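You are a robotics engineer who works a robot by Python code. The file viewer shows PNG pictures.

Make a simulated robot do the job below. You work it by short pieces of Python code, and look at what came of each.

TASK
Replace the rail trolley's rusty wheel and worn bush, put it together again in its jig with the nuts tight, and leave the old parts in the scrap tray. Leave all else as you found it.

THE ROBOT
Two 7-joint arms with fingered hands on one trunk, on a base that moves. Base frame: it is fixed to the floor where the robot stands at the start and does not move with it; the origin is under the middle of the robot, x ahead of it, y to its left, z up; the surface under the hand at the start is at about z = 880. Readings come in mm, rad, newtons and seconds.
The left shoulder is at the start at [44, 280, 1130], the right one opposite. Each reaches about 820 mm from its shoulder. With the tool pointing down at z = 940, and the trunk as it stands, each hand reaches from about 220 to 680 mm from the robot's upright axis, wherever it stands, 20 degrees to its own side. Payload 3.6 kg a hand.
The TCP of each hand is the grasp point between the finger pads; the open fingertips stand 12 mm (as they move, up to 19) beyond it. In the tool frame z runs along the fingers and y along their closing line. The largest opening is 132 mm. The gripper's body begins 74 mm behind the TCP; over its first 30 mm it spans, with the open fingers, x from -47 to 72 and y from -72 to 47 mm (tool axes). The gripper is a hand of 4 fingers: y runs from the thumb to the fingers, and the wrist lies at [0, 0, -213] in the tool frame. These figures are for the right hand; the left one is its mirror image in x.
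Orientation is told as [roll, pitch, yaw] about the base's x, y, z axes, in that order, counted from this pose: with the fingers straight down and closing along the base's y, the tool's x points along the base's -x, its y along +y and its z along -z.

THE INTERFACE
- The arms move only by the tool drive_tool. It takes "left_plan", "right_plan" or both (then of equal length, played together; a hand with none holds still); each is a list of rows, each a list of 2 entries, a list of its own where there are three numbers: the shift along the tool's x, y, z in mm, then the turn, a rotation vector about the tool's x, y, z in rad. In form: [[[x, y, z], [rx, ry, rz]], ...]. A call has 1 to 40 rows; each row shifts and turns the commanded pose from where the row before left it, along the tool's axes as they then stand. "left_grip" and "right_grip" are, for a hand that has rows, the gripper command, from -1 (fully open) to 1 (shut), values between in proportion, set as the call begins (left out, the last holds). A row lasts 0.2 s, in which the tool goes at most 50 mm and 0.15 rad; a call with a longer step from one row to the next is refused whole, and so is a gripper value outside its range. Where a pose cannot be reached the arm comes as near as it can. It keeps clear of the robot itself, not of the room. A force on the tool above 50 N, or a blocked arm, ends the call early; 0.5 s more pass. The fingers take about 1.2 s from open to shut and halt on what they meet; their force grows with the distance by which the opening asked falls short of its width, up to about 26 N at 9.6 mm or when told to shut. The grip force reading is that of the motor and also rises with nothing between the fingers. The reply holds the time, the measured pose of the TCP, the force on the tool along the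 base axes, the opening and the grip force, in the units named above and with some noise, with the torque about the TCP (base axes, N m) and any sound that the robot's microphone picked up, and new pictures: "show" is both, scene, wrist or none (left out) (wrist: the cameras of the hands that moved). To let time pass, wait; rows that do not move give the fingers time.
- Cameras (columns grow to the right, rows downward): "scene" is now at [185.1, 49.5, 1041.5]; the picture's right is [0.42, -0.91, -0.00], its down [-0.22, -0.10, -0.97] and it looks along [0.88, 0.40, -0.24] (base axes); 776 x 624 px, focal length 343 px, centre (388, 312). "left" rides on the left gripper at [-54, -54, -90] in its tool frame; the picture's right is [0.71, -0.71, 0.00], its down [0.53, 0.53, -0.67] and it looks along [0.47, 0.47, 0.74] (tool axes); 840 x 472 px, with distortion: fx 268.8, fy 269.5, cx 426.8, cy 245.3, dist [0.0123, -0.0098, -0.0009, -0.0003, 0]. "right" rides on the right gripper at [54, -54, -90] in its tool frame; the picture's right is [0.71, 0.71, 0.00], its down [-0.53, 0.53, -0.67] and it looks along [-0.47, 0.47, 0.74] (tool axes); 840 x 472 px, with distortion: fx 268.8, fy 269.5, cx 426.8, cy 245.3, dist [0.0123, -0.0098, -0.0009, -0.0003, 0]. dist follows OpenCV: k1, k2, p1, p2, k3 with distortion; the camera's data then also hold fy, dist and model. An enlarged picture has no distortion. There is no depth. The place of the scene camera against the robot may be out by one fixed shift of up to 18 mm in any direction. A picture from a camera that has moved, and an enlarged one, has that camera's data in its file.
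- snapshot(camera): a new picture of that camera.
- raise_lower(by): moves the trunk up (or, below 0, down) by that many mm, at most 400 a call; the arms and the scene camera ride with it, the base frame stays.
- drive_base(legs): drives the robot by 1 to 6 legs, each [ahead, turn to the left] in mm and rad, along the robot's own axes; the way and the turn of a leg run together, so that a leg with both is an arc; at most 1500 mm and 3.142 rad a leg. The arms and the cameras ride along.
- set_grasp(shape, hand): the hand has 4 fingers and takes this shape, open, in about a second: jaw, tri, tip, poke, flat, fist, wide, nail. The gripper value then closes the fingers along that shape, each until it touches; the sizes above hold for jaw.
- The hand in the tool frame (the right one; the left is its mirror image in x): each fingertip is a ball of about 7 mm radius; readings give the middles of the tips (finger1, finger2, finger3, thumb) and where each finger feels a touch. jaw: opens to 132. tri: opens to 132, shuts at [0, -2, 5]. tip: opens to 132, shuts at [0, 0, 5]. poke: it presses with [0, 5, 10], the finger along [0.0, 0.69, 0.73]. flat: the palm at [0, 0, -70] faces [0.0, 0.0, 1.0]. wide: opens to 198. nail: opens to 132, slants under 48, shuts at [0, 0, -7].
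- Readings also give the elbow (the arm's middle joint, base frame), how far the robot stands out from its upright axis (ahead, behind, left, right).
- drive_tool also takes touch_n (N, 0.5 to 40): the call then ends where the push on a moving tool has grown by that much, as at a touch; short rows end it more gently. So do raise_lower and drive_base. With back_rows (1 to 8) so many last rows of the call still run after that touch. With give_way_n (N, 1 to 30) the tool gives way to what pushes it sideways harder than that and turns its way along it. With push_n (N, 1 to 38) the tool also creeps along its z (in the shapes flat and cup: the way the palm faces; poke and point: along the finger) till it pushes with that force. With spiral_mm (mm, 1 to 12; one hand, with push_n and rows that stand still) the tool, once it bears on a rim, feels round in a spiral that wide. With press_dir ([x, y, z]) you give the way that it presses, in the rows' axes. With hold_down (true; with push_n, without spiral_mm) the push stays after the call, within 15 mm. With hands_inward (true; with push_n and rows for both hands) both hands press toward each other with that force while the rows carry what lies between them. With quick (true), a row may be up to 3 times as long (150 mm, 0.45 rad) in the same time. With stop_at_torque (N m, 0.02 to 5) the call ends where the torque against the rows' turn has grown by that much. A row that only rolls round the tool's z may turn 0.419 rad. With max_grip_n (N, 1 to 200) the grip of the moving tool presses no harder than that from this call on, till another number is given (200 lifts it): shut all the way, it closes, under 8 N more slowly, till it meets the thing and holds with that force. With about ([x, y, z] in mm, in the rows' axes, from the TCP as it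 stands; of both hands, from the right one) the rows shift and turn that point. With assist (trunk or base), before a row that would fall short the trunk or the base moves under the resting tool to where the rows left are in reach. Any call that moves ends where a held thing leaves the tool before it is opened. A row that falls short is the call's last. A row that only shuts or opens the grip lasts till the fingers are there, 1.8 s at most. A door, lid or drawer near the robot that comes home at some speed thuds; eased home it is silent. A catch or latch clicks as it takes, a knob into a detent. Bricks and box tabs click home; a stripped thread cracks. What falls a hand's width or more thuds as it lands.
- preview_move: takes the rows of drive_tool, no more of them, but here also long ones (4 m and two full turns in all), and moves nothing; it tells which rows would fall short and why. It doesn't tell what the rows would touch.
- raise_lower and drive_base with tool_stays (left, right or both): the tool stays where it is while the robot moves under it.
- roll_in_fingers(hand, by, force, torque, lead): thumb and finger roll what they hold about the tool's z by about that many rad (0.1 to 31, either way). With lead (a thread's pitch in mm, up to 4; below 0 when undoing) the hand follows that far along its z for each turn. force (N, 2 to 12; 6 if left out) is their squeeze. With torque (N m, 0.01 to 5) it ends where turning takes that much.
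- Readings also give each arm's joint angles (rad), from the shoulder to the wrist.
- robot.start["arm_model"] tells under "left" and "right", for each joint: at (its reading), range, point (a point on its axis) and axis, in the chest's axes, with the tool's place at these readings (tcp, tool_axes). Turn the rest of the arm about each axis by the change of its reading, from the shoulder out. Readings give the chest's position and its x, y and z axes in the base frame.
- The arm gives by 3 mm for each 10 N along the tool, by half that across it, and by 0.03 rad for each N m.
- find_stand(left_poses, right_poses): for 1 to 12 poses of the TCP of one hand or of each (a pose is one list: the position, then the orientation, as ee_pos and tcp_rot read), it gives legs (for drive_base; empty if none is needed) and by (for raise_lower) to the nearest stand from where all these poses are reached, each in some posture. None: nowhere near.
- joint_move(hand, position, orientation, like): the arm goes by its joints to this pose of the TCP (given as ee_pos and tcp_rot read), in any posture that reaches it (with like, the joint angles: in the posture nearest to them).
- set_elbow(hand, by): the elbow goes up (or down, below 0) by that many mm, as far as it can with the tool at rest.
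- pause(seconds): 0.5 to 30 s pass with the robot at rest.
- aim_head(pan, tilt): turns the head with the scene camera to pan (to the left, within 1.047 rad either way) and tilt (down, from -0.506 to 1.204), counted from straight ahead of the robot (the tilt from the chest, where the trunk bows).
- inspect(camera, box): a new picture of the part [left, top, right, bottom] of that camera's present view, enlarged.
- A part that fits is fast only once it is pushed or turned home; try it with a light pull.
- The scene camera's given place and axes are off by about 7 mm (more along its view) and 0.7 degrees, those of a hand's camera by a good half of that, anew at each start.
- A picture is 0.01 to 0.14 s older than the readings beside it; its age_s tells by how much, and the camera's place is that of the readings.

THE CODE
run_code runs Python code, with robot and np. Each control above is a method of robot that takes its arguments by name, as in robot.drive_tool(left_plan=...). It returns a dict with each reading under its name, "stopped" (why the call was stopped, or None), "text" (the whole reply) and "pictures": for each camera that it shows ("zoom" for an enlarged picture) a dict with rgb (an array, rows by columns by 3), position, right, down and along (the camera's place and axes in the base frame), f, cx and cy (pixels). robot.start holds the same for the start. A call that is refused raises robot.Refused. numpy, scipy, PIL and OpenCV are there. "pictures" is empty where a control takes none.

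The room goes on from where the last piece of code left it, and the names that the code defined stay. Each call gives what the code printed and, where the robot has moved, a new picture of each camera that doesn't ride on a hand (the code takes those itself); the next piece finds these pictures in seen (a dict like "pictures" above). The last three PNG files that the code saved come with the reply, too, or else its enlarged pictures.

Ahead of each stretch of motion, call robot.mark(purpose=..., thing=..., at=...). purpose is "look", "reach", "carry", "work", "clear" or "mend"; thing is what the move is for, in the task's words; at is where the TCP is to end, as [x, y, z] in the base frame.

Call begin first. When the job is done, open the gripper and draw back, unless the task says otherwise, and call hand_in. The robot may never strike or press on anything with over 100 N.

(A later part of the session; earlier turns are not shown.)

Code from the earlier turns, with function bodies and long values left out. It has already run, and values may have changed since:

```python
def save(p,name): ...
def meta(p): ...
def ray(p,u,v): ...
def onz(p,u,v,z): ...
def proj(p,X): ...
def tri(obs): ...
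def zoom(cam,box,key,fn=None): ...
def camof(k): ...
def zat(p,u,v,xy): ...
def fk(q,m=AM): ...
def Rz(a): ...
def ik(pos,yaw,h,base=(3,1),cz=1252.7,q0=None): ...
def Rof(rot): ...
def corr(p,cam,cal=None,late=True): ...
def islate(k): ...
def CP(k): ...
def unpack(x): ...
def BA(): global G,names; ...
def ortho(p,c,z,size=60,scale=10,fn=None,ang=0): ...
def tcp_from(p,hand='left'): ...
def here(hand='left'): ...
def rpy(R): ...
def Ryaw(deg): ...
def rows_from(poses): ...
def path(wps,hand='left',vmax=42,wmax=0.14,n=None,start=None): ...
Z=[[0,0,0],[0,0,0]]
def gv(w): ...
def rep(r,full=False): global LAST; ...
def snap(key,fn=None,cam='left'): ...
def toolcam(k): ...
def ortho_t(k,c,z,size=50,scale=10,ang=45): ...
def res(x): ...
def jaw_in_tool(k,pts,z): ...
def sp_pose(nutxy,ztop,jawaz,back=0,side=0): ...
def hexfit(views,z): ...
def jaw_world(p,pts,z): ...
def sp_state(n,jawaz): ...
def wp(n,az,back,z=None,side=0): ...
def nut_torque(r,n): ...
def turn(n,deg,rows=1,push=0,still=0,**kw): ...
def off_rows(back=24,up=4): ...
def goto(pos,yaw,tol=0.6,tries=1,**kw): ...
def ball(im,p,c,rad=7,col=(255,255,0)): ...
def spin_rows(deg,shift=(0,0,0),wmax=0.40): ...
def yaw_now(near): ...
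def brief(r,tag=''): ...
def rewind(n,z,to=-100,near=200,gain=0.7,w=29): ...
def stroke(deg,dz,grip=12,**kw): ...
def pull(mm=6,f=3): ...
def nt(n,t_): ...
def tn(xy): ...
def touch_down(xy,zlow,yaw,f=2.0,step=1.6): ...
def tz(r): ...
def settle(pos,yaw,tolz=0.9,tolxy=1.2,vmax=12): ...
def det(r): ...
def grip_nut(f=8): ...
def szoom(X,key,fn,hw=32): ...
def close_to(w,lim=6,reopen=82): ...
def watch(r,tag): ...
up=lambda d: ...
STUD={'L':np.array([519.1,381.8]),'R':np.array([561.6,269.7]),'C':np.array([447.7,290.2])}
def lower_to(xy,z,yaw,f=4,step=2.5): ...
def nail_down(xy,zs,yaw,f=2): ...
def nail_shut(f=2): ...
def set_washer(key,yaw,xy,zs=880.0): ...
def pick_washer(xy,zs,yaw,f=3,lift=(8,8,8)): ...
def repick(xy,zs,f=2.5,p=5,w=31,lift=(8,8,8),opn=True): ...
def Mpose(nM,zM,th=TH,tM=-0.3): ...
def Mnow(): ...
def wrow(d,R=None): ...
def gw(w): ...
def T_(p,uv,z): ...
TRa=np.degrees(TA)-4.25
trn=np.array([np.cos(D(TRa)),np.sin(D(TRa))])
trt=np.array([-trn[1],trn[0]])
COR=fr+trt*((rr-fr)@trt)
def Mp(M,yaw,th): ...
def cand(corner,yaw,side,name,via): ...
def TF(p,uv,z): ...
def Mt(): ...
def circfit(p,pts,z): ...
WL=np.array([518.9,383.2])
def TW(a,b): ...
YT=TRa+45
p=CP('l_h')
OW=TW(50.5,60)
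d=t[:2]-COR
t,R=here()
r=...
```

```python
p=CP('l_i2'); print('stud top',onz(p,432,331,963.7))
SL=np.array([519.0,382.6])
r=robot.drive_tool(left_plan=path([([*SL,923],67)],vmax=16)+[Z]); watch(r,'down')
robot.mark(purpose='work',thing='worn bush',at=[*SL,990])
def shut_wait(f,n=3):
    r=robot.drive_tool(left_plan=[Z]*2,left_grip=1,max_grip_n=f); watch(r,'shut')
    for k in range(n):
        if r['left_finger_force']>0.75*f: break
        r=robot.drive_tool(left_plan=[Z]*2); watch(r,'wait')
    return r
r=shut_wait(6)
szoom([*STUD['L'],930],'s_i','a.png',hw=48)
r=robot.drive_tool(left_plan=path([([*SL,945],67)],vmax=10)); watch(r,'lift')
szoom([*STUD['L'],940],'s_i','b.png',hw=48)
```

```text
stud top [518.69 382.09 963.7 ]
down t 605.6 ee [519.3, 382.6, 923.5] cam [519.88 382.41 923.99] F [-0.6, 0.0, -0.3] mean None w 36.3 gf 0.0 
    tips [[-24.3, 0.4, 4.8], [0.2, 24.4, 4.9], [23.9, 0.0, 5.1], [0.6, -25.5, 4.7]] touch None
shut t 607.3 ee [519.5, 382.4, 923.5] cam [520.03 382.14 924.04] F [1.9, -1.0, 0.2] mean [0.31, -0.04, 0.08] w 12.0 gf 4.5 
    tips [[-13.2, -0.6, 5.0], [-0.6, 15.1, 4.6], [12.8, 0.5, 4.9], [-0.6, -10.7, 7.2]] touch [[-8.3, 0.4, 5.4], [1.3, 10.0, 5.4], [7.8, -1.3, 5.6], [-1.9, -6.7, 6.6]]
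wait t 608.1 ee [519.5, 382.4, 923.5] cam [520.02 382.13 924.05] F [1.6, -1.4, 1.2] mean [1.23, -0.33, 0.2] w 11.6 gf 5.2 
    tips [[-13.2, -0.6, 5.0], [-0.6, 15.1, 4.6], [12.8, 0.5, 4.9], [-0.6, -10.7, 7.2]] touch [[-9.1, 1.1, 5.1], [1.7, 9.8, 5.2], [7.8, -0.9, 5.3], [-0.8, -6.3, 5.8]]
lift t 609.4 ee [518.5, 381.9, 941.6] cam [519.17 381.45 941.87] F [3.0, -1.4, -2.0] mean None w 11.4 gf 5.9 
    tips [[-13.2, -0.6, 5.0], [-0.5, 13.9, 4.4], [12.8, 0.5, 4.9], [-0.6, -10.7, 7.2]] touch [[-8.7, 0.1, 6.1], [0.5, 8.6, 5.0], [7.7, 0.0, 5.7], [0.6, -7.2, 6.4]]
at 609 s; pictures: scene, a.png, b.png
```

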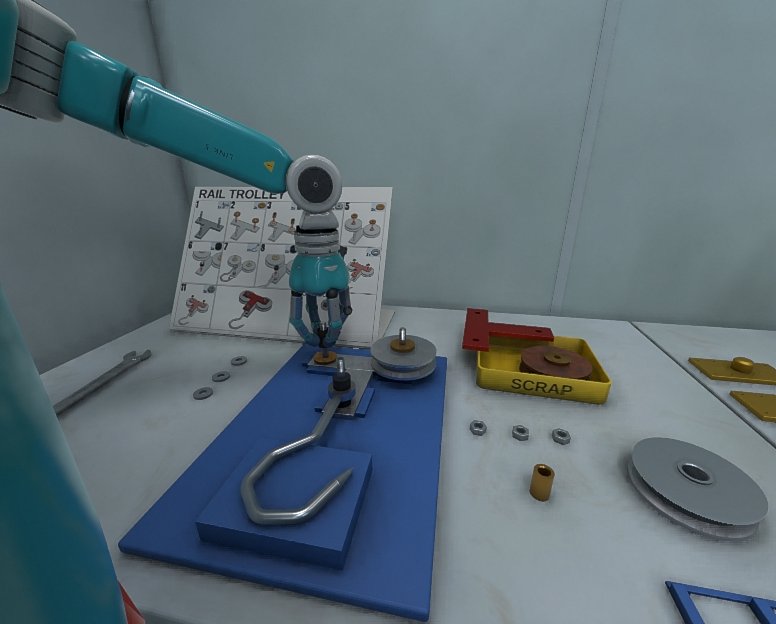

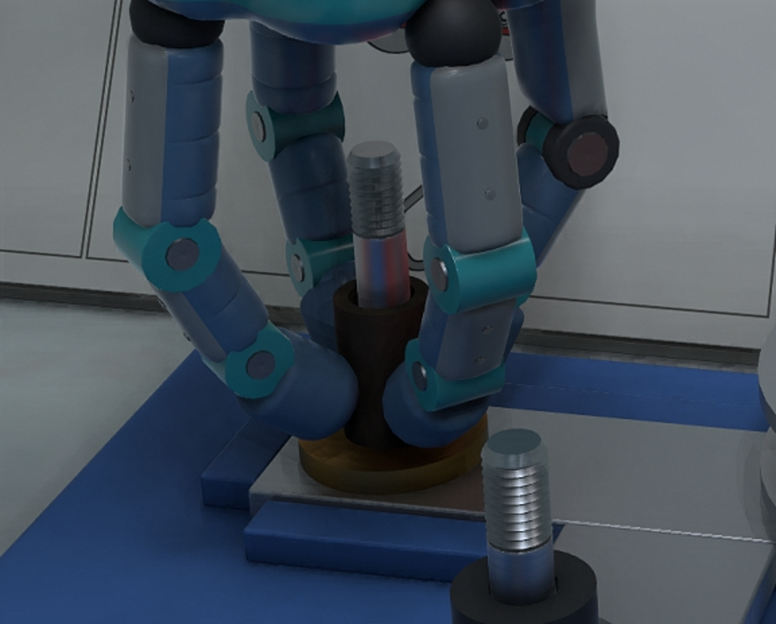

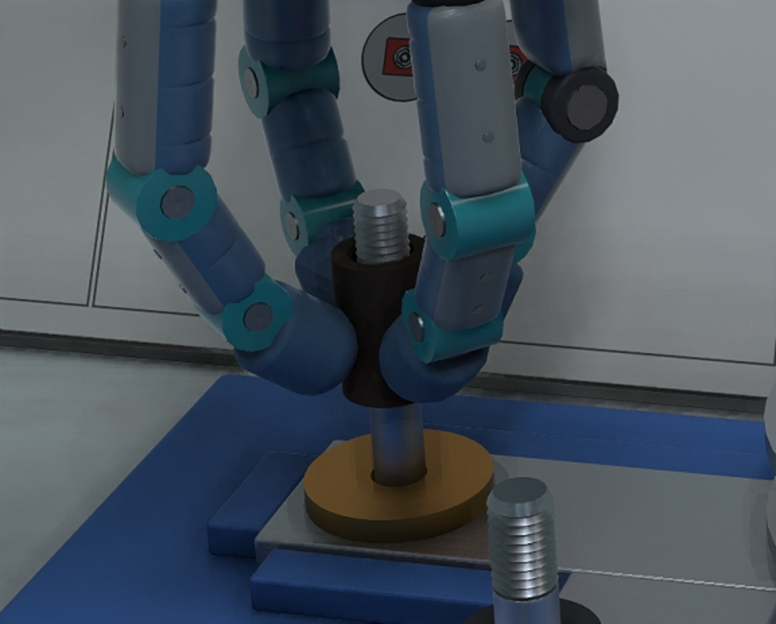

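```python
OB=TW(69,122)
robot.mark(purpose='carry',thing='worn bush',at=[*OB,906])
r=robot.drive_tool(left_plan=path([([*SL,988],67)],vmax=14)); watch(r,'off')
if not r['stopped']:
    r=robot.drive_tool(left_plan=path([([*nt(628,135),1000],67),([*nt(660,-30),995],65),([*TW(67,130),965],YT),([*OB,930],YT)],vmax=36)+[Z]); watch(r,'over')
    t,R=here(); d=t[:2]-COR; print(d@trn,d@trt)
    r=robot.drive_tool(left_plan=path([([*OB,902],YT)],vmax=4),touch_n=2.5); watch(r,'low')
    t,R=here(); d=t[:2]-COR; print(d@trn,d@trt)
    szoom([*OB,925],'s_h','a.png',hw=70)
    snap('l_h','c.png')
```

```text
off t 611.8 ee [518.0, 384.2, 988.7] cam [518.45 384.6  988.3 ] F [1.0, -0.4, -0.3] mean None w 11.5 gf 6.0 
    tips [[-13.2, -0.6, 5.0], [-0.5, 13.9, 4.4], [12.8, 0.5, 4.9], [-0.6, -10.7, 7.2]] touch [[-8.8, 0.0, 4.8], [-0.1, 9.9, 5.0], [8.2, 0.6, 5.0], [-0.7, -6.4, 5.3]]
over t 614.9 ee [683.6, 141.0, 930.1] cam [684.16 141.59 931.31] F [0.8, 0.0, -1.0] mean None w 11.3 gf 6.2 
    tips [[-13.2, -0.6, 5.0], [-0.5, 13.9, 4.4], [12.8, 0.5, 4.9], [-0.6, -10.7, 7.2]] touch [[-8.1, 0.7, 4.3], [0.3, 10.2, 4.7], [7.8, 0.3, 4.4], [-0.3, -6.9, 5.3]]
69.35965477166629 119.61486260246268
low t 616.9 ee [682.1, 144.6, 915.0] cam [681.53 144.48 913.9 ] F [0.1, 0.9, 0.4] mean None w 11.2 gf 6.2 stopped in row 8 (left hand): the force on the tool changed by as much as was asked; the commanded pose now lies on the row's line, as far along as the tool got
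    tips [[-13.2, -0.6, 5.0], [-0.5, 13.9, 4.4], [11.6, 0.8, 4.6], [-0.6, -10.7, 7.2]] touch [[-9.3, 0.2, 5.0], [-0.1, 10.5, 5.0], [11.5, -0.7, 5.1], [0.5, -6.7, 6.6]]
67.71351924295712 123.15322220221658
at 617 s; pictures: scene, a.png, c.png
```

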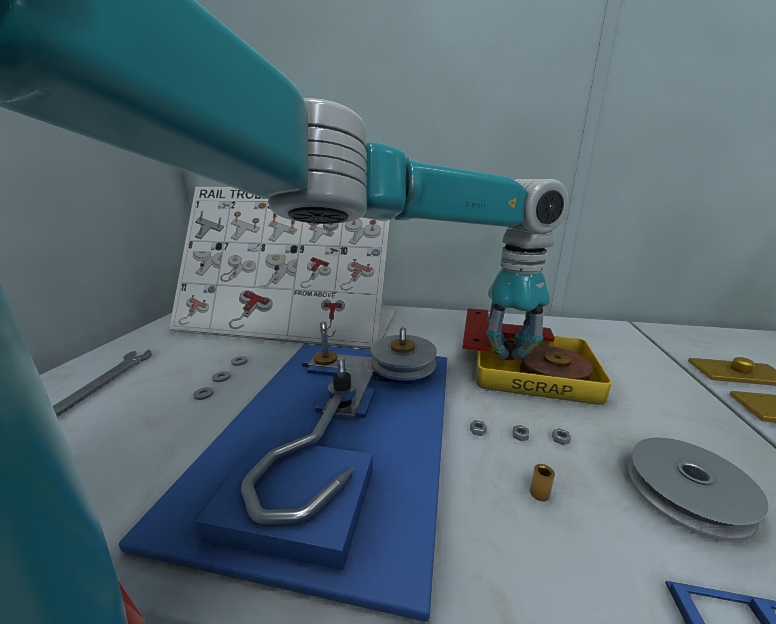

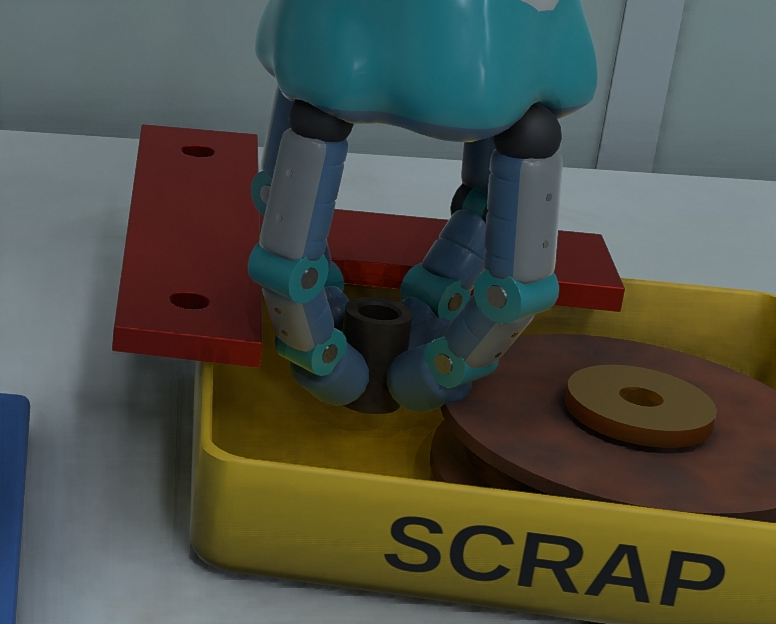

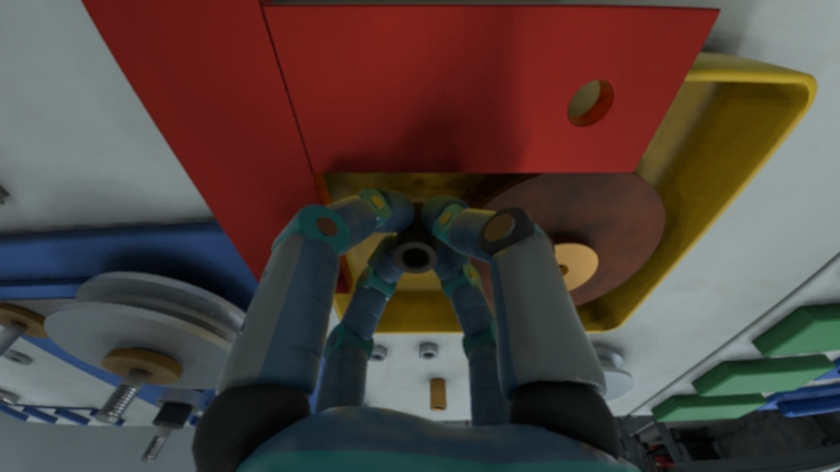

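```python
robot.mark(purpose='clear',thing='worn bush',at=[*OB,960])
r=robot.drive_tool(left_plan=[up(1),Z,Z],left_grip=gv(22),max_grip_n=8); watch(r,'open')
t,R=here()
r=robot.drive_tool(left_plan=path([([*t[:2],950],YT)],vmax=14)); watch(r,'up')
NB=np.array([458.2,57.7])
robot.mark(purpose='reach',thing='new bush',at=[*NB,900])
r=robot.drive_tool(left_plan=path([([*TW(30,120),968],YT),([*nt(480,-116),962],66),([*NB,938],67)],vmax=40)+[Z],left_grip=gv(36),max_grip_n=12); watch(r,'over')
szoom([*NB,905],'s_j','a.png',hw=48)
zoom('left',[350,130,490,290],'l_j','b.png')
szoom([*TW(60,90),905],'s_j2','c.png',hw=60)
```

```text
open t 618.0 ee [680.4, 144.6, 915.4] cam [681.18 144.26 915.71] F [0.4, 2.8, 1.9] mean [0.41, 1.2, 1.06] w 21.4 gf 0.0 
    tips [[-17.9, 0.2, 4.9], [-0.3, 18.7, 5.3], [14.5, 0.2, 2.8], [0.1, -15.7, 5.0]] touch [None, None, [20.3, -3.2, 7.1], None]
up t 619.4 ee [681.1, 145.1, 949.4] cam [681.13 144.59 951.07] F [0.0, 0.5, -0.5] mean None w 22.9 gf 0.1 
    tips [[-17.9, 0.2, 4.9], [-0.3, 18.7, 5.3], [17.9, -0.1, 5.1], [-0.6, -17.7, 5.3]] touch None
over t 621.6 ee [457.5, 56.5, 936.2] cam [458.21  54.81 935.63] F [-0.2, -0.4, -0.1] mean None w 35.7 gf 0.1 
    tips [[-25.2, 0.2, 5.4], [-0.1, 24.6, 4.4], [24.7, -0.6, 4.1], [-0.6, -24.4, 5.4]] touch None
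at 622 s; pictures: scene, a.png, b.png, c.png
```

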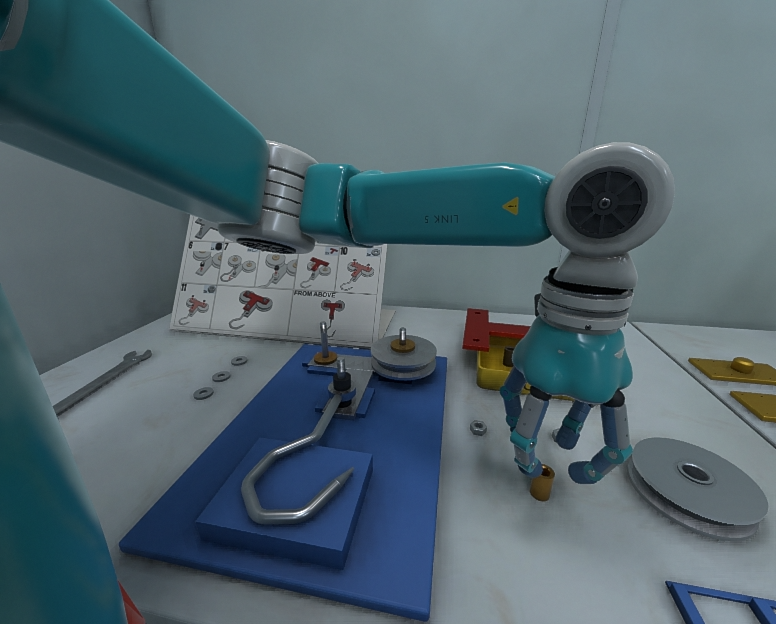

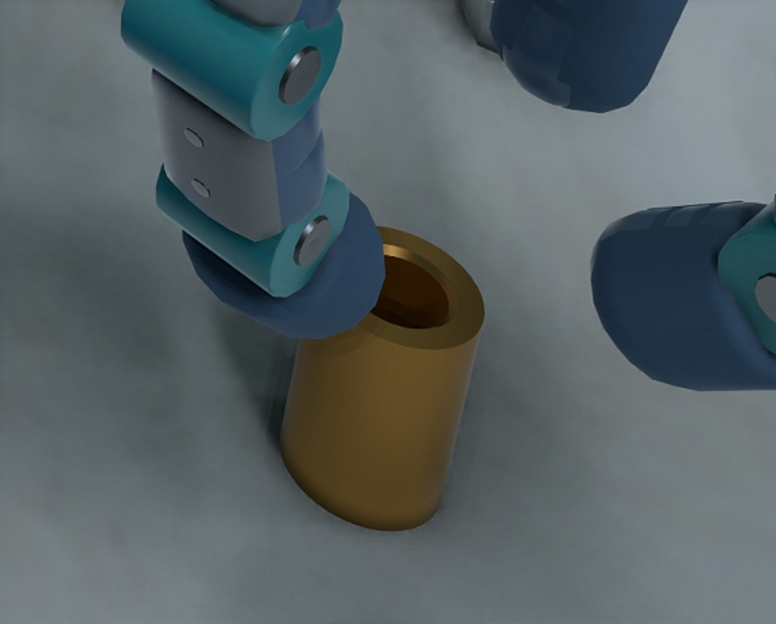

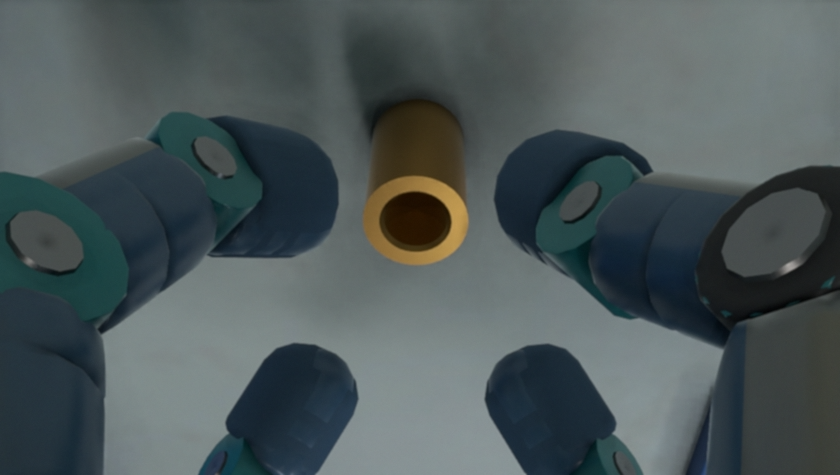

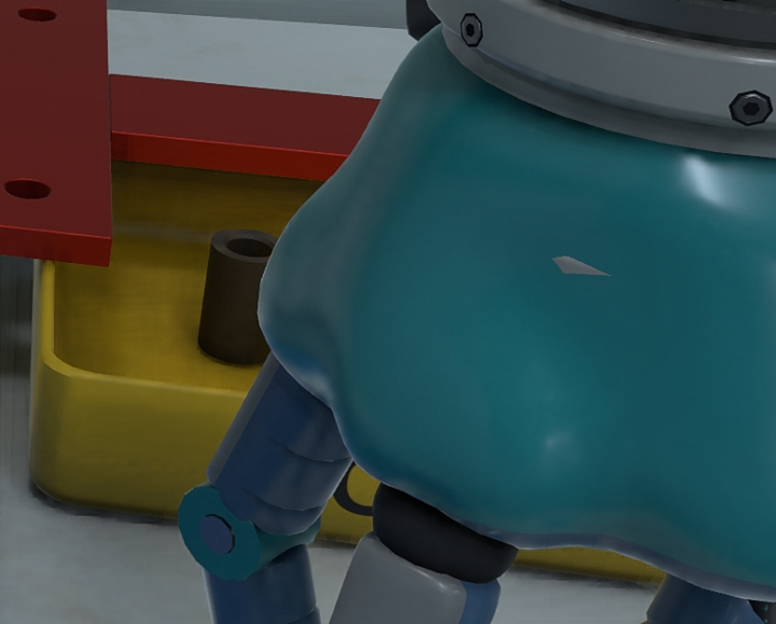

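```python
p=CP('l_j'); c,dd,e=circfit(p,[(363,222),(415,176),(468,222),(415,264),(378,190),(453,190),(378,252),(453,252)],909.5); print(c,dd,e); print('foot',onz(p,417,100,880))
NB=c
r=robot.drive_tool(left_plan=path([([*NB,902],67)],vmax=14)+[Z]); watch(r,'down')
robot.mark(purpose='carry',thing='new bush',at=[*SL,930])
r=shut_wait(6); ZG=here()[0][2]
r=robot.drive_tool(left_plan=path([([*NB,935],67),([*nt(500,-70),985],67),([*nt(590,90),1004],67),([*SL,998],67),([*SL,991],67)],vmax=36)+[Z]); watch(r,'over')
szoom([*SL,972],'s_k','a.png',hw=34)
zoom('left',[365,165,475,275],'l_k','b.png')
```

```text
[457.7  55.8] 17.8 [-0.   0.1  0.  -0.1 -0.1  0.   0.2  0. ]
foot [465.05  58.82 880.  ]
down t 622.9 ee [458.5, 57.6, 903.3] cam [457.95  57.51 903.32] F [0.6, 0.4, 0.3] mean None w 35.7 gf 0.0 
    tips [[-25.2, 0.2, 5.4], [-0.1, 24.6, 4.4], [24.7, -0.6, 4.1], [-0.6, -24.4, 5.4]] touch None
shut t 624.5 ee [458.5, 57.6, 903.4] cam [457.97  57.47 903.42] F [-0.1, -0.1, 0.5] mean [-0.25, -0.01, 0.48] w 11.3 gf 4.3 
    tips [[-11.8, 0.2, 4.8], [0.0, 13.0, 6.7], [14.1, -0.2, 5.1], [0.2, -13.7, 4.8]] touch [[-7.7, 0.4, 5.3], [0.5, 9.1, 6.2], [8.2, -0.1, 5.6], [-0.1, -8.5, 4.0]]
wait t 625.0 ee [458.4, 57.5, 903.5] cam [457.83  57.36 903.55] F [-0.8, -0.1, 1.2] mean [0.08, -0.2, 0.3] w 11.1 gf 3.8 
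    tips [[-13.0, -0.1, 4.9], [0.0, 13.0, 6.7], [14.3, -0.6, 6.1], [0.2, -13.7, 4.8]] touch [[-8.1, 0.3, 4.7], [-0.1, 9.6, 6.3], [9.6, 0.5, 6.3], [0.4, -8.2, 5.8]]
wait t 625.5 ee [458.4, 57.5, 903.5] cam [457.84  57.36 903.54] F [-0.3, 0.9, -0.4] mean [0.0, -0.05, -0.03] w 11.1 gf 4.1 
    tips [[-13.0, -0.1, 4.9], [0.0, 13.0, 6.7], [14.3, -0.6, 6.1], [0.2, -13.7, 4.8]] touch [[-8.2, 0.5, 5.2], [-0.2, 8.6, 6.9], [9.4, 1.0, 5.3], [0.3, -8.4, 4.7]]
wait t 626.0 ee [458.4, 57.5, 903.5] cam [457.84  57.36 903.54] F [0.0, -0.1, 0.0] mean [-0.32, 0.05, -0.17] w 11.1 gf 4.3 
    tips [[-13.0, -0.1, 4.9], [0.0, 13.0, 6.7], [14.3, -0.6, 6.1], [0.2, -13.7, 4.8]] touch [[-8.7, -0.4, 4.8], [0.3, 8.9, 5.8], [8.9, 0.0, 5.8], [-0.1, -8.0, 4.6]]
over t 629.2 ee [519.8, 384.2, 991.1] cam [519.47 384.24 991.22] F [-0.7, 0.5, 0.2] mean None w 11.3 gf 4.5 
    tips [[-13.0, -0.1, 4.9], [0.0, 13.0, 6.7], [13.4, -0.5, 4.5], [0.5, -12.8, 6.4]] touch [[-8.4, 0.1, 5.3], [-0.3, 8.0, 5.9], [8.5, -0.1, 5.0], [-0.1, -7.7, 5.3]]
at 629 s; pictures: scene, a.png, b.png
```

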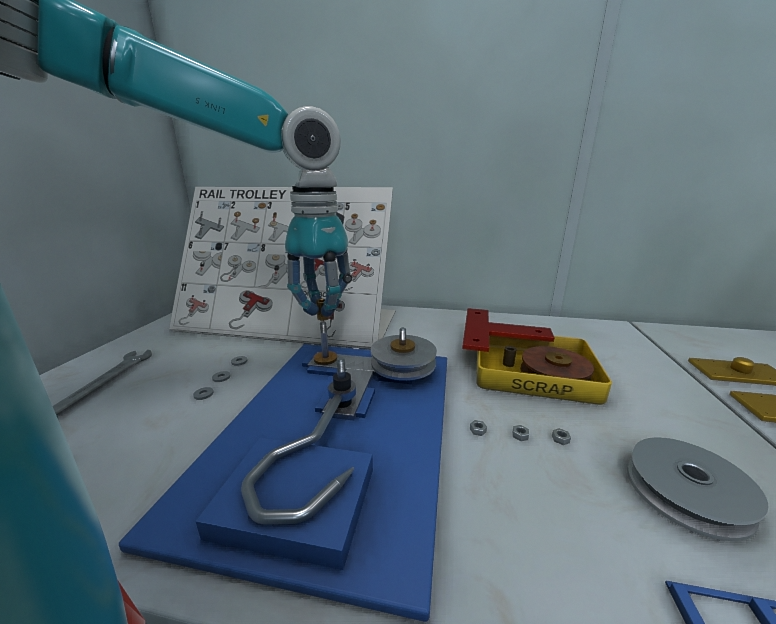

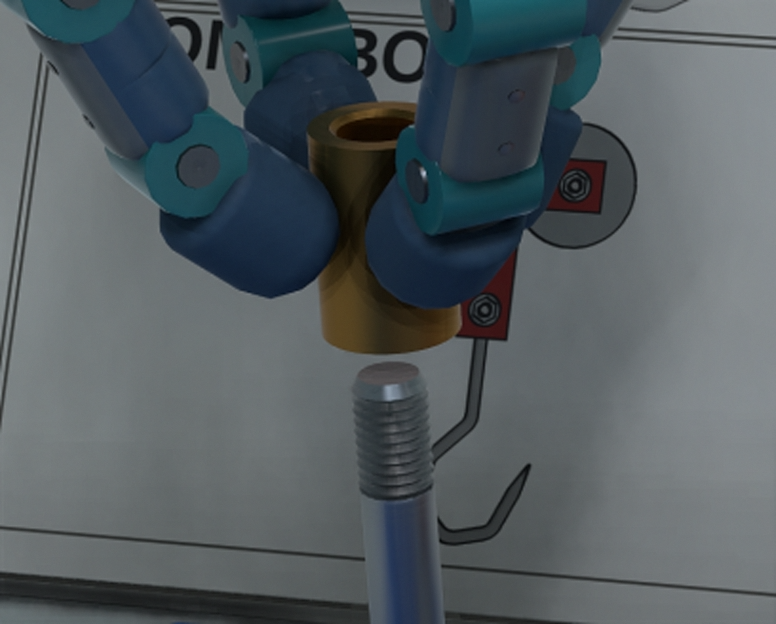

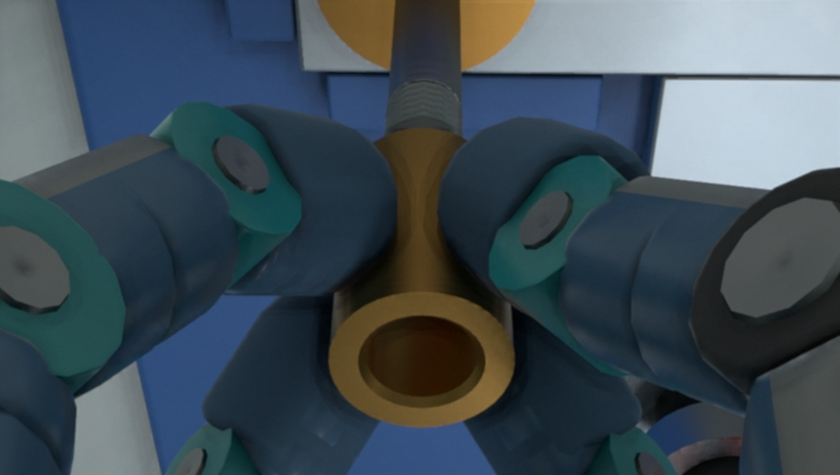

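```python
p=CP('l_k'); t,R=here(); zt=t[2]+909.5-ZG
c,dd,e=circfit(p,[(329,358),(422,292),(515,358),(422,427),(356,312),(488,312),(356,405),(488,405)],zt); print('top',c,dd,e)
print('bottom front',onz(p,419,128,zt-29.5),'scene',onz(CP('s_k'),391,353,zt-29.5))
off=c-t[:2]; tgt=np.array([518.9,382.3])-off; print(off,tgt)
robot.mark(purpose='work',thing='new bush',at=[*tgt,928])
r=robot.drive_tool(left_plan=path([([*tgt,989.5],67),([*tgt,978],67)],vmax=2.5),touch_n=3); watch(r,'in')
szoom([*SL,965],'s_k','a.png',hw=34)
```

```text
top [519.2 383.9] 17.7 [ 0.1 -0.1  0.1  0.1 -0.   0.  -0.1 -0.1]
bottom front [526.44 387.41 967.68] scene [517.16 380.16 967.68]
[-0.27 -0.34] [519.17 382.64]
in t 631.3 ee [519.1, 382.1, 978.5] cam [519.39 381.18 977.76] F [-0.8, 0.8, 0.1] mean None w 10.8 gf 4.4 
    tips [[-13.0, -0.1, 4.9], [0.0, 13.0, 6.7], [12.7, 0.1, 6.0], [0.1, -13.1, 4.8]] touch [[-8.4, -0.2, 5.0], [0.5, 9.2, 5.3], [9.5, -0.5, 6.3], [0.1, -8.0, 4.9]]
at 631 s; pictures: scene, a.png
```

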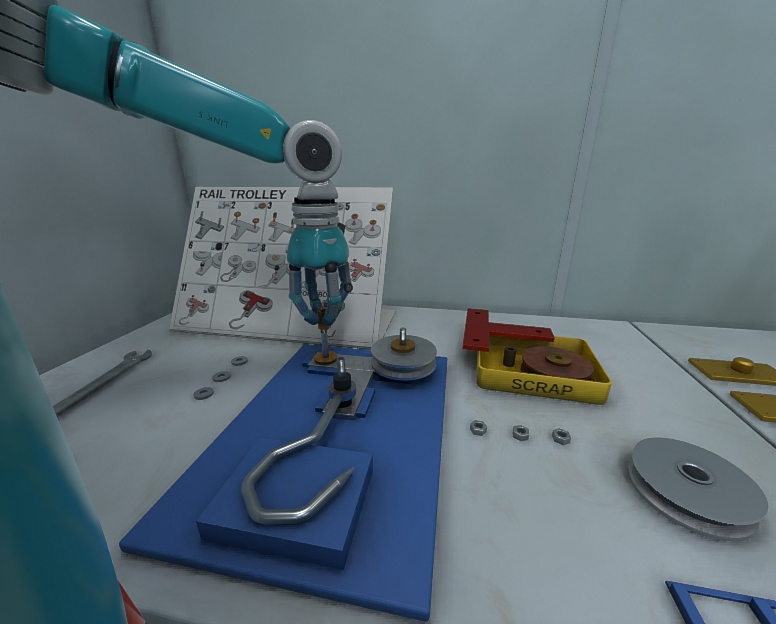

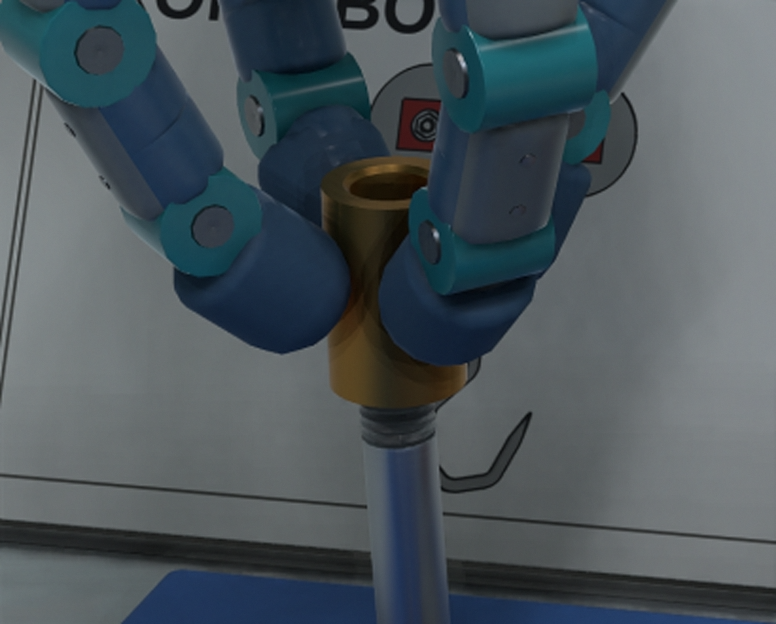

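```python
r=robot.drive_tool(left_plan=path([([*tgt,926],67)],vmax=5),touch_n=6); watch(r,'home')
szoom([*SL,930],'s_k','a.png',hw=48)
if here()[0][2]<932:
    robot.mark(purpose='clear',thing='new bush',at=[*SL,985])
    r=robot.drive_tool(left_plan=[Z],left_grip=gv(34),max_grip_n=12)
    r=robot.drive_tool(left_plan=path([([*SL,980],67)],vmax=20)); 
    szoom([*SL,930],'s_k2','b.png',hw=48)
    NW=np.array([533.6,-61.5])
    robot.mark(purpose='reach',thing='new wheel',at=[*NW,897])
    r=robot.drive_tool(left_plan=path([([*nt(605,120),1002],67),([*nt(520,-130),990],67),([*NW,945],67)],vmax=42)+[Z],left_grip=gv(114),max_grip_n=20); watch(r,'over')
    zoom('left',[290,70,550,290],'l_m','c.png')
```

```text
home t 634.4 ee [518.9, 383.8, 927.0] cam [519.98 383.66 927.36] F [-0.9, 0.4, 3.5] mean None w 10.8 gf 5.5 
    tips [[-11.7, 0.5, 5.1], [0.0, 13.0, 6.7], [13.1, 0.7, 5.1], [0.0, -12.2, 5.4]] touch [[-7.9, -0.2, 5.0], [0.2, 9.2, 6.5], [8.2, -0.2, 4.5], [-0.1, -8.0, 5.7]]
over t 640.5 ee [532.1, -64.1, 944.8] cam [531.26 -62.47 945.63] F [0.0, 0.0, 1.2] mean None w 111.9 gf 0.0 
    tips [[-63.9, -0.2, 4.6], [0.4, 63.0, 4.9], [64.9, -0.3, 5.2], [0.2, -64.6, 5.2]] touch None
at 641 s; pictures: scene, a.png, b.png, c.png
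```

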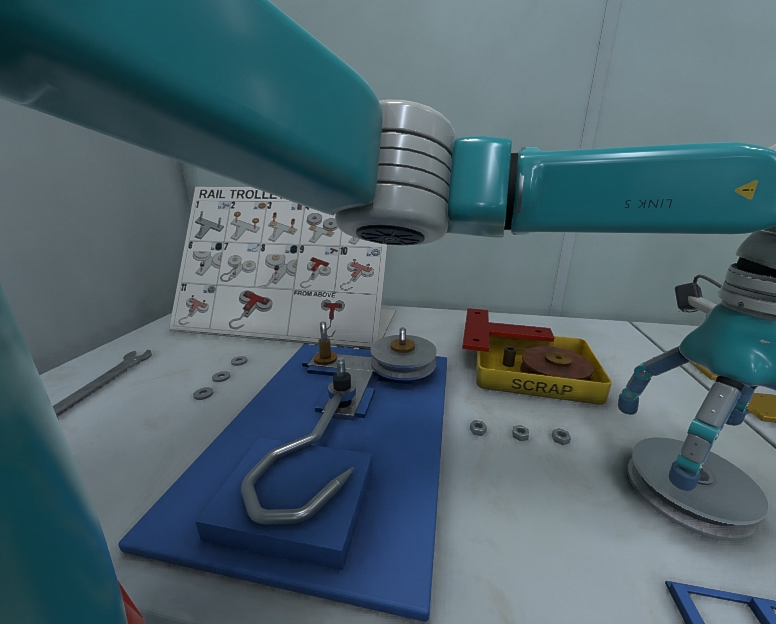

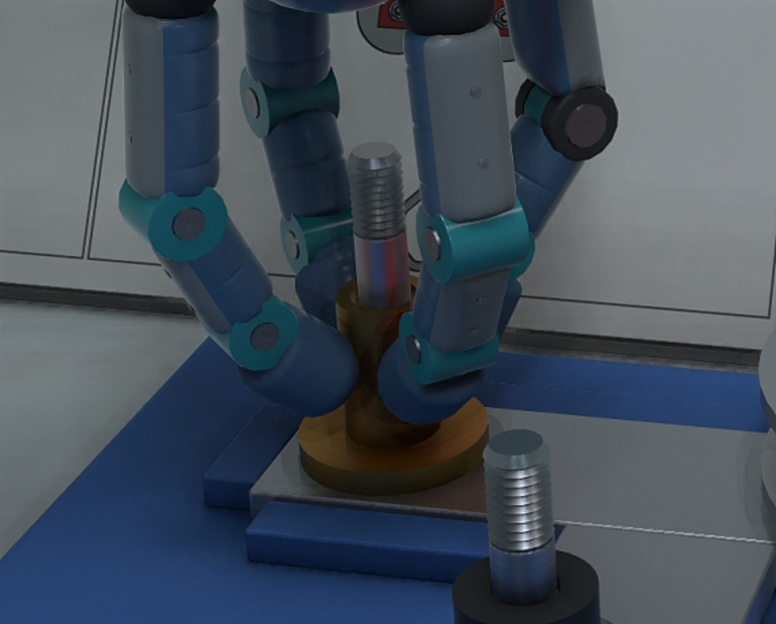

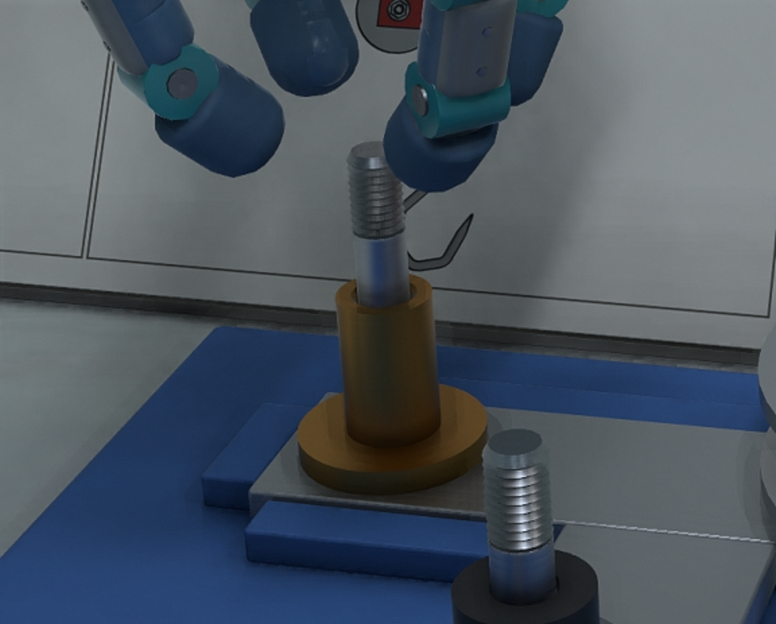

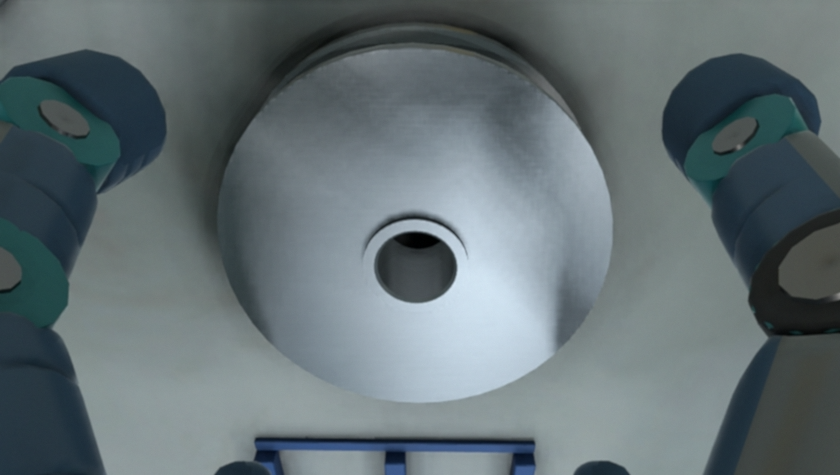

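```python
p=CP('l_m'); c,dd,e=circfit(p,[(218,225),(415,47),(612,228),(418,402),(275,347),(557,352),(262,105),(572,112)],906.5); print(c,dd,e)
print('bore',circfit(p,[(375,266),(416,232),(457,266),(416,302)],908.5))
NW=c
r=robot.drive_tool(left_plan=path([([*NW,899.5],67)],vmax=14)+[Z]); watch(r,'down')
robot.mark(purpose='carry',thing='new wheel',at=[*SL,924])
r=shut_wait(12)
r=robot.drive_tool(left_plan=path([([*NW,915],67)],vmax=6)+[Z]); watch(r,'lift')
if r['left_force'][2]<-7:
    r=robot.drive_tool(left_plan=path([([*nt(480,-245),960],67),([*nt(530,-100),1000],67),([*nt(600,100),1004],67),([*SL,998],67),([*SL,988],67)],vmax=30)+[Z]); watch(r,'over')
szoom([*SL,965],'s_n','a.png',hw=55)
zoom('left',[330,130,510,330],'l_n','b.png')
```

```text
[530.3 -61.2] 96.9 [-0.3 -0.3 -0.6  0.1  0.   0.2  0.3  0.5]
bore (array([530. , -61.2]), np.float64(20.1), array([ 0.1, -0.1,  0.1, -0.1]))
down t 642.2 ee [530.4, -60.7, 900.1] cam [531.1  -60.7  898.49] F [0.0, -0.2, -0.3] mean None w 111.9 gf 0.1 
    tips [[-63.9, -0.2, 4.6], [0.4, 63.0, 4.9], [64.9, -0.3, 5.2], [0.2, -64.6, 5.2]] touch None
shut t 644.6 ee [530.7, -59.8, 897.2] cam [530.58 -62.06 896.78] F [-2.4, 0.4, 0.3] mean [-0.36, 0.16, -0.1] w 81.5 gf 12.3 
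    tips [[-45.8, 0.4, 4.9], [-0.2, 43.5, 5.0], [48.6, 0.2, 5.1], [-0.1, -49.1, 4.6]] touch [[-46.7, -1.0, -1.1], [0.4, 44.1, 4.0], [47.6, -1.4, -3.0], [0.0, -47.0, -3.5]]
lift t 646.4 ee [530.6, -59.2, 917.1] cam [531.22 -60.13 917.71] F [0.3, 0.4, -9.9] mean None w 81.1 gf 11.9 
    tips [[-45.8, 0.4, 4.9], [-0.2, 43.5, 5.0], [48.6, 0.2, 5.1], [-0.2, -49.9, 5.2]] touch [[-47.0, -1.3, -2.1], [-0.2, 43.7, 2.6], [49.3, -0.7, -3.7], [0.5, -46.5, -3.1]]
over t 651.6 ee [519.2, 382.9, 986.7] cam [520.4  381.98 987.57] F [-0.3, -0.4, -8.8] mean None w 80.9 gf 12.3 
    tips [[-45.8, 0.4, 4.9], [-0.2, 43.5, 5.0], [48.6, 0.2, 5.1], [-0.2, -49.9, 5.2]] touch [[-47.1, -1.2, 0.2], [0.1, 44.1, 1.5], [48.5, -0.7, -3.5], [-0.3, -47.0, -3.7]]
at 652 s; pictures: scene, a.png, b.png
```

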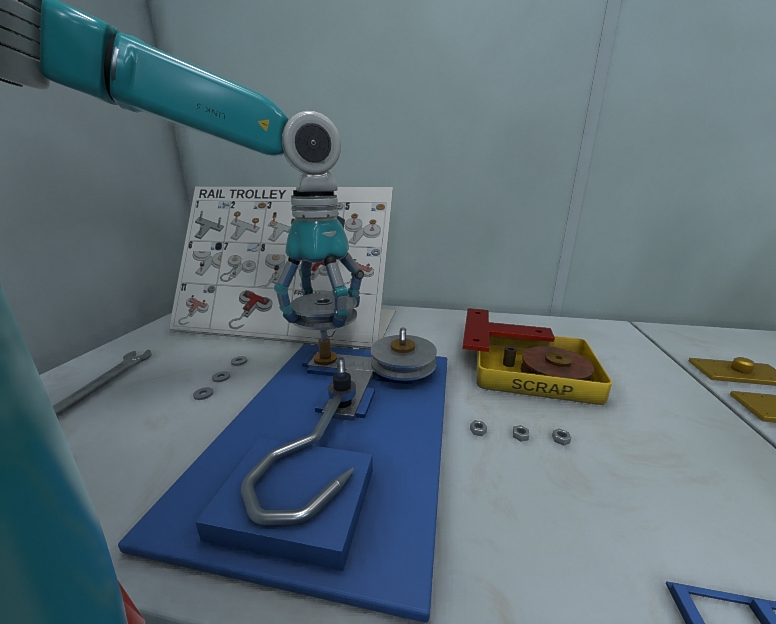

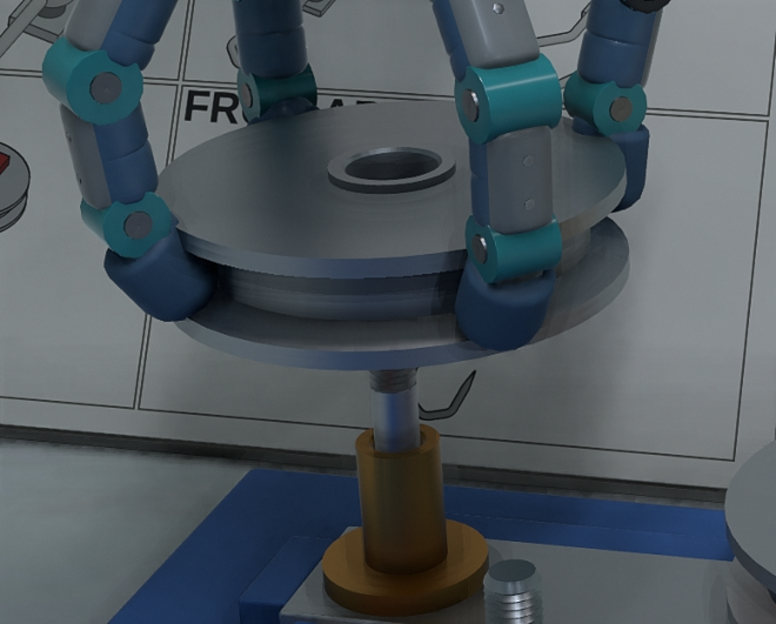

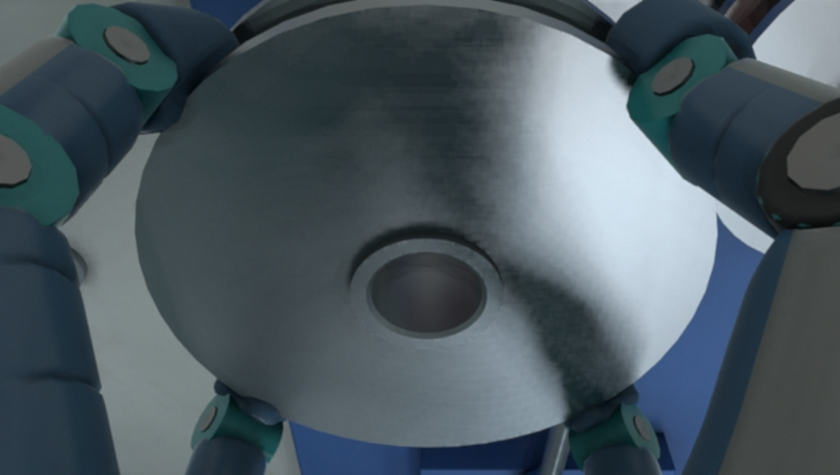

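```python
from scipy.optimize import least_squares
def circ3(obs,x0,dias):
    """obs: list of (picture, pts, ring index); rings: dias list of (diameter, offset along normal)"""
    def f(x):
        c=x[:3]; nrm=np.array([x[3],x[4],1.0]); nrm/=np.linalg.norm(nrm); out=[]
        for p,pts,k in obs:
            cc=c+nrm*dias[k][1]
            for u,v in pts:
                o,d=ray(p,u,v); X=o+d*((cc-o)@nrm)/(d@nrm); out.append(np.linalg.norm(X-cc)-dias[k][0]/2)
        return np.array(out)
    s=least_squares(f,x0); return s.x,np.abs(s.fun).max()
p=CP('l_n'); s=CP('s_n'); t,R=here()
obs=[(p,[(136,222),(160,130),(240,48),(420,5),(600,52),(717,232),(690,318),(640,378),(560,420),(430,447),(290,422),(200,363),(150,285)],0),
     (s,[(160,190),(200,235),(300,257),(400,259),(600,213),(625,178),(390,101),(230,128)],0)]
x,e=circ3(obs,[*t[:2],t[2]+8,0,0],[(96,0)]); print(x.round(3),e,'tilt',np.degrees(x[3:]),'rel tcp',x[:3]-t)
x1,e=circ3(obs[:1],[*t[:2],t[2]+8,0,0],[(96,0)]); print(x1.round(3),e,'tilt',np.degrees(x1[3:]),'rel tcp',x1[:3]-t)
print('bore',circfit(p,[(366,292),(427,250),(487,292),(427,337)],x1[2]+2))
print('bush top(scene)',onz(s,398,435,934.3))
```

```text
[521.07 379.87 995.36   0.02  -0.02] 1.4444996767186637 tilt [ 0.94 -0.9 ] rel tcp [ 0.67 -2.11  7.78]
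[520.79 380.81 995.53   0.01   0.01] 0.7641134313293492 tilt [0.45 0.49] rel tcp [ 0.39 -1.17  7.96]
bore (array([520.9, 380.8]), np.float64(20.6), array([ 0., -0.,  0., -0.]))
bush top(scene) [521.01 384.35 934.3 ]
at 652 s; pictures: none, as the robot has not moved
```

```python
t,R=here(); print(t,np.degrees(rpy(R)))
snap('s0','a.png',cam='scene'); snap('l0','b.png')
szoom([519,382,960],'s1','c.png',hw=60)
```

```text
[520.4  381.98 987.57] [-0.16  0.02 66.99]
at 652 s; pictures: a.png, b.png, c.png
```

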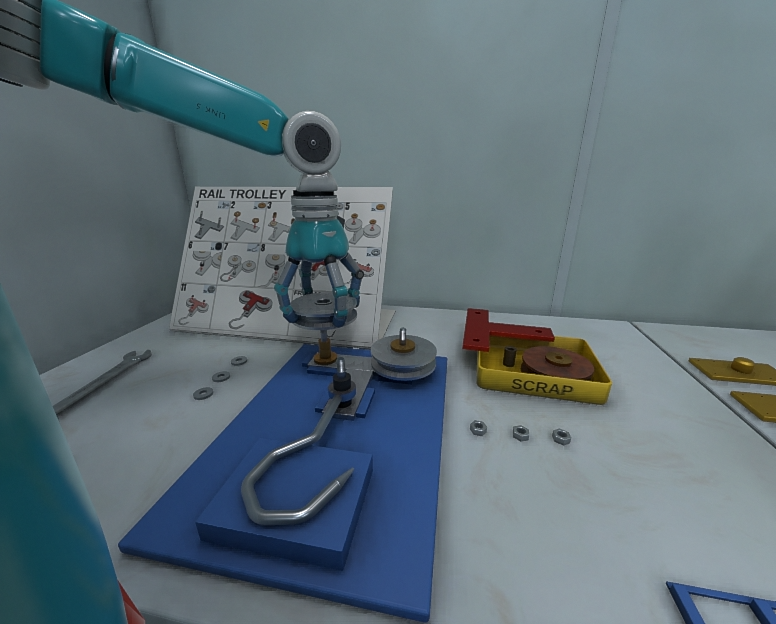

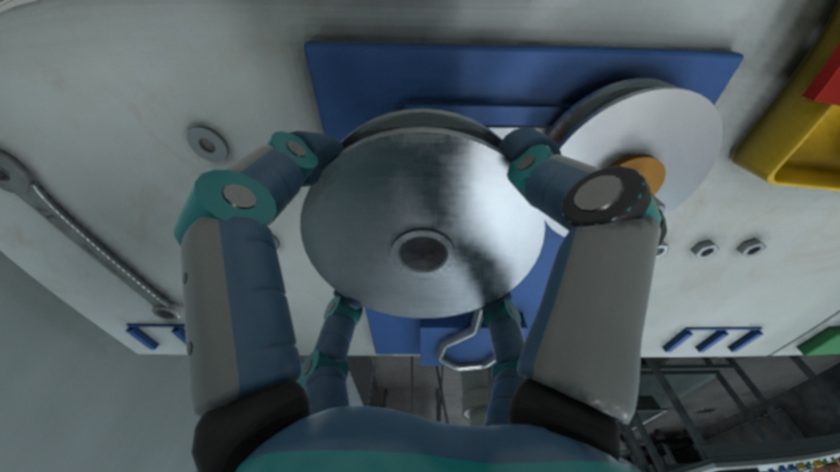

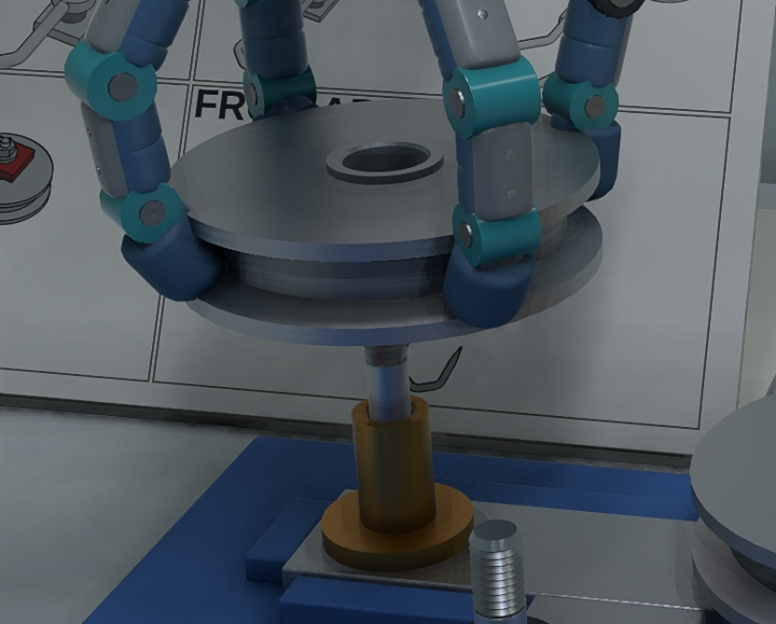

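```python
robot.mark(purpose='carry',thing='new wheel',at=[518.5,383.6,923])
r=robot.drive_tool(left_plan=path([([518.5,383.6,982],67),([518.5,383.6,957],67)],vmax=5),touch_n=5); watch(r,'down')
szoom([519,382,950],'s1','a.png',hw=45); zoom('left',[350,190,500,310],'l1','b.png')
```

```text
down t 653.9 ee [518.0, 384.5, 956.8] cam [516.1  383.57 956.84] F [0.1, -0.1, -8.3] mean None w 81.4 gf 11.7 
    tips [[-45.8, 0.4, 4.9], [-0.2, 43.5, 5.0], [48.6, 0.2, 5.1], [0.0, -48.9, 4.8]] touch [[-46.5, -1.3, 0.7], [-0.8, 43.7, 1.8], [48.9, -0.8, -1.9], [0.5, -46.8, -3.0]]
at 654 s; pictures: scene, a.png, b.png
```

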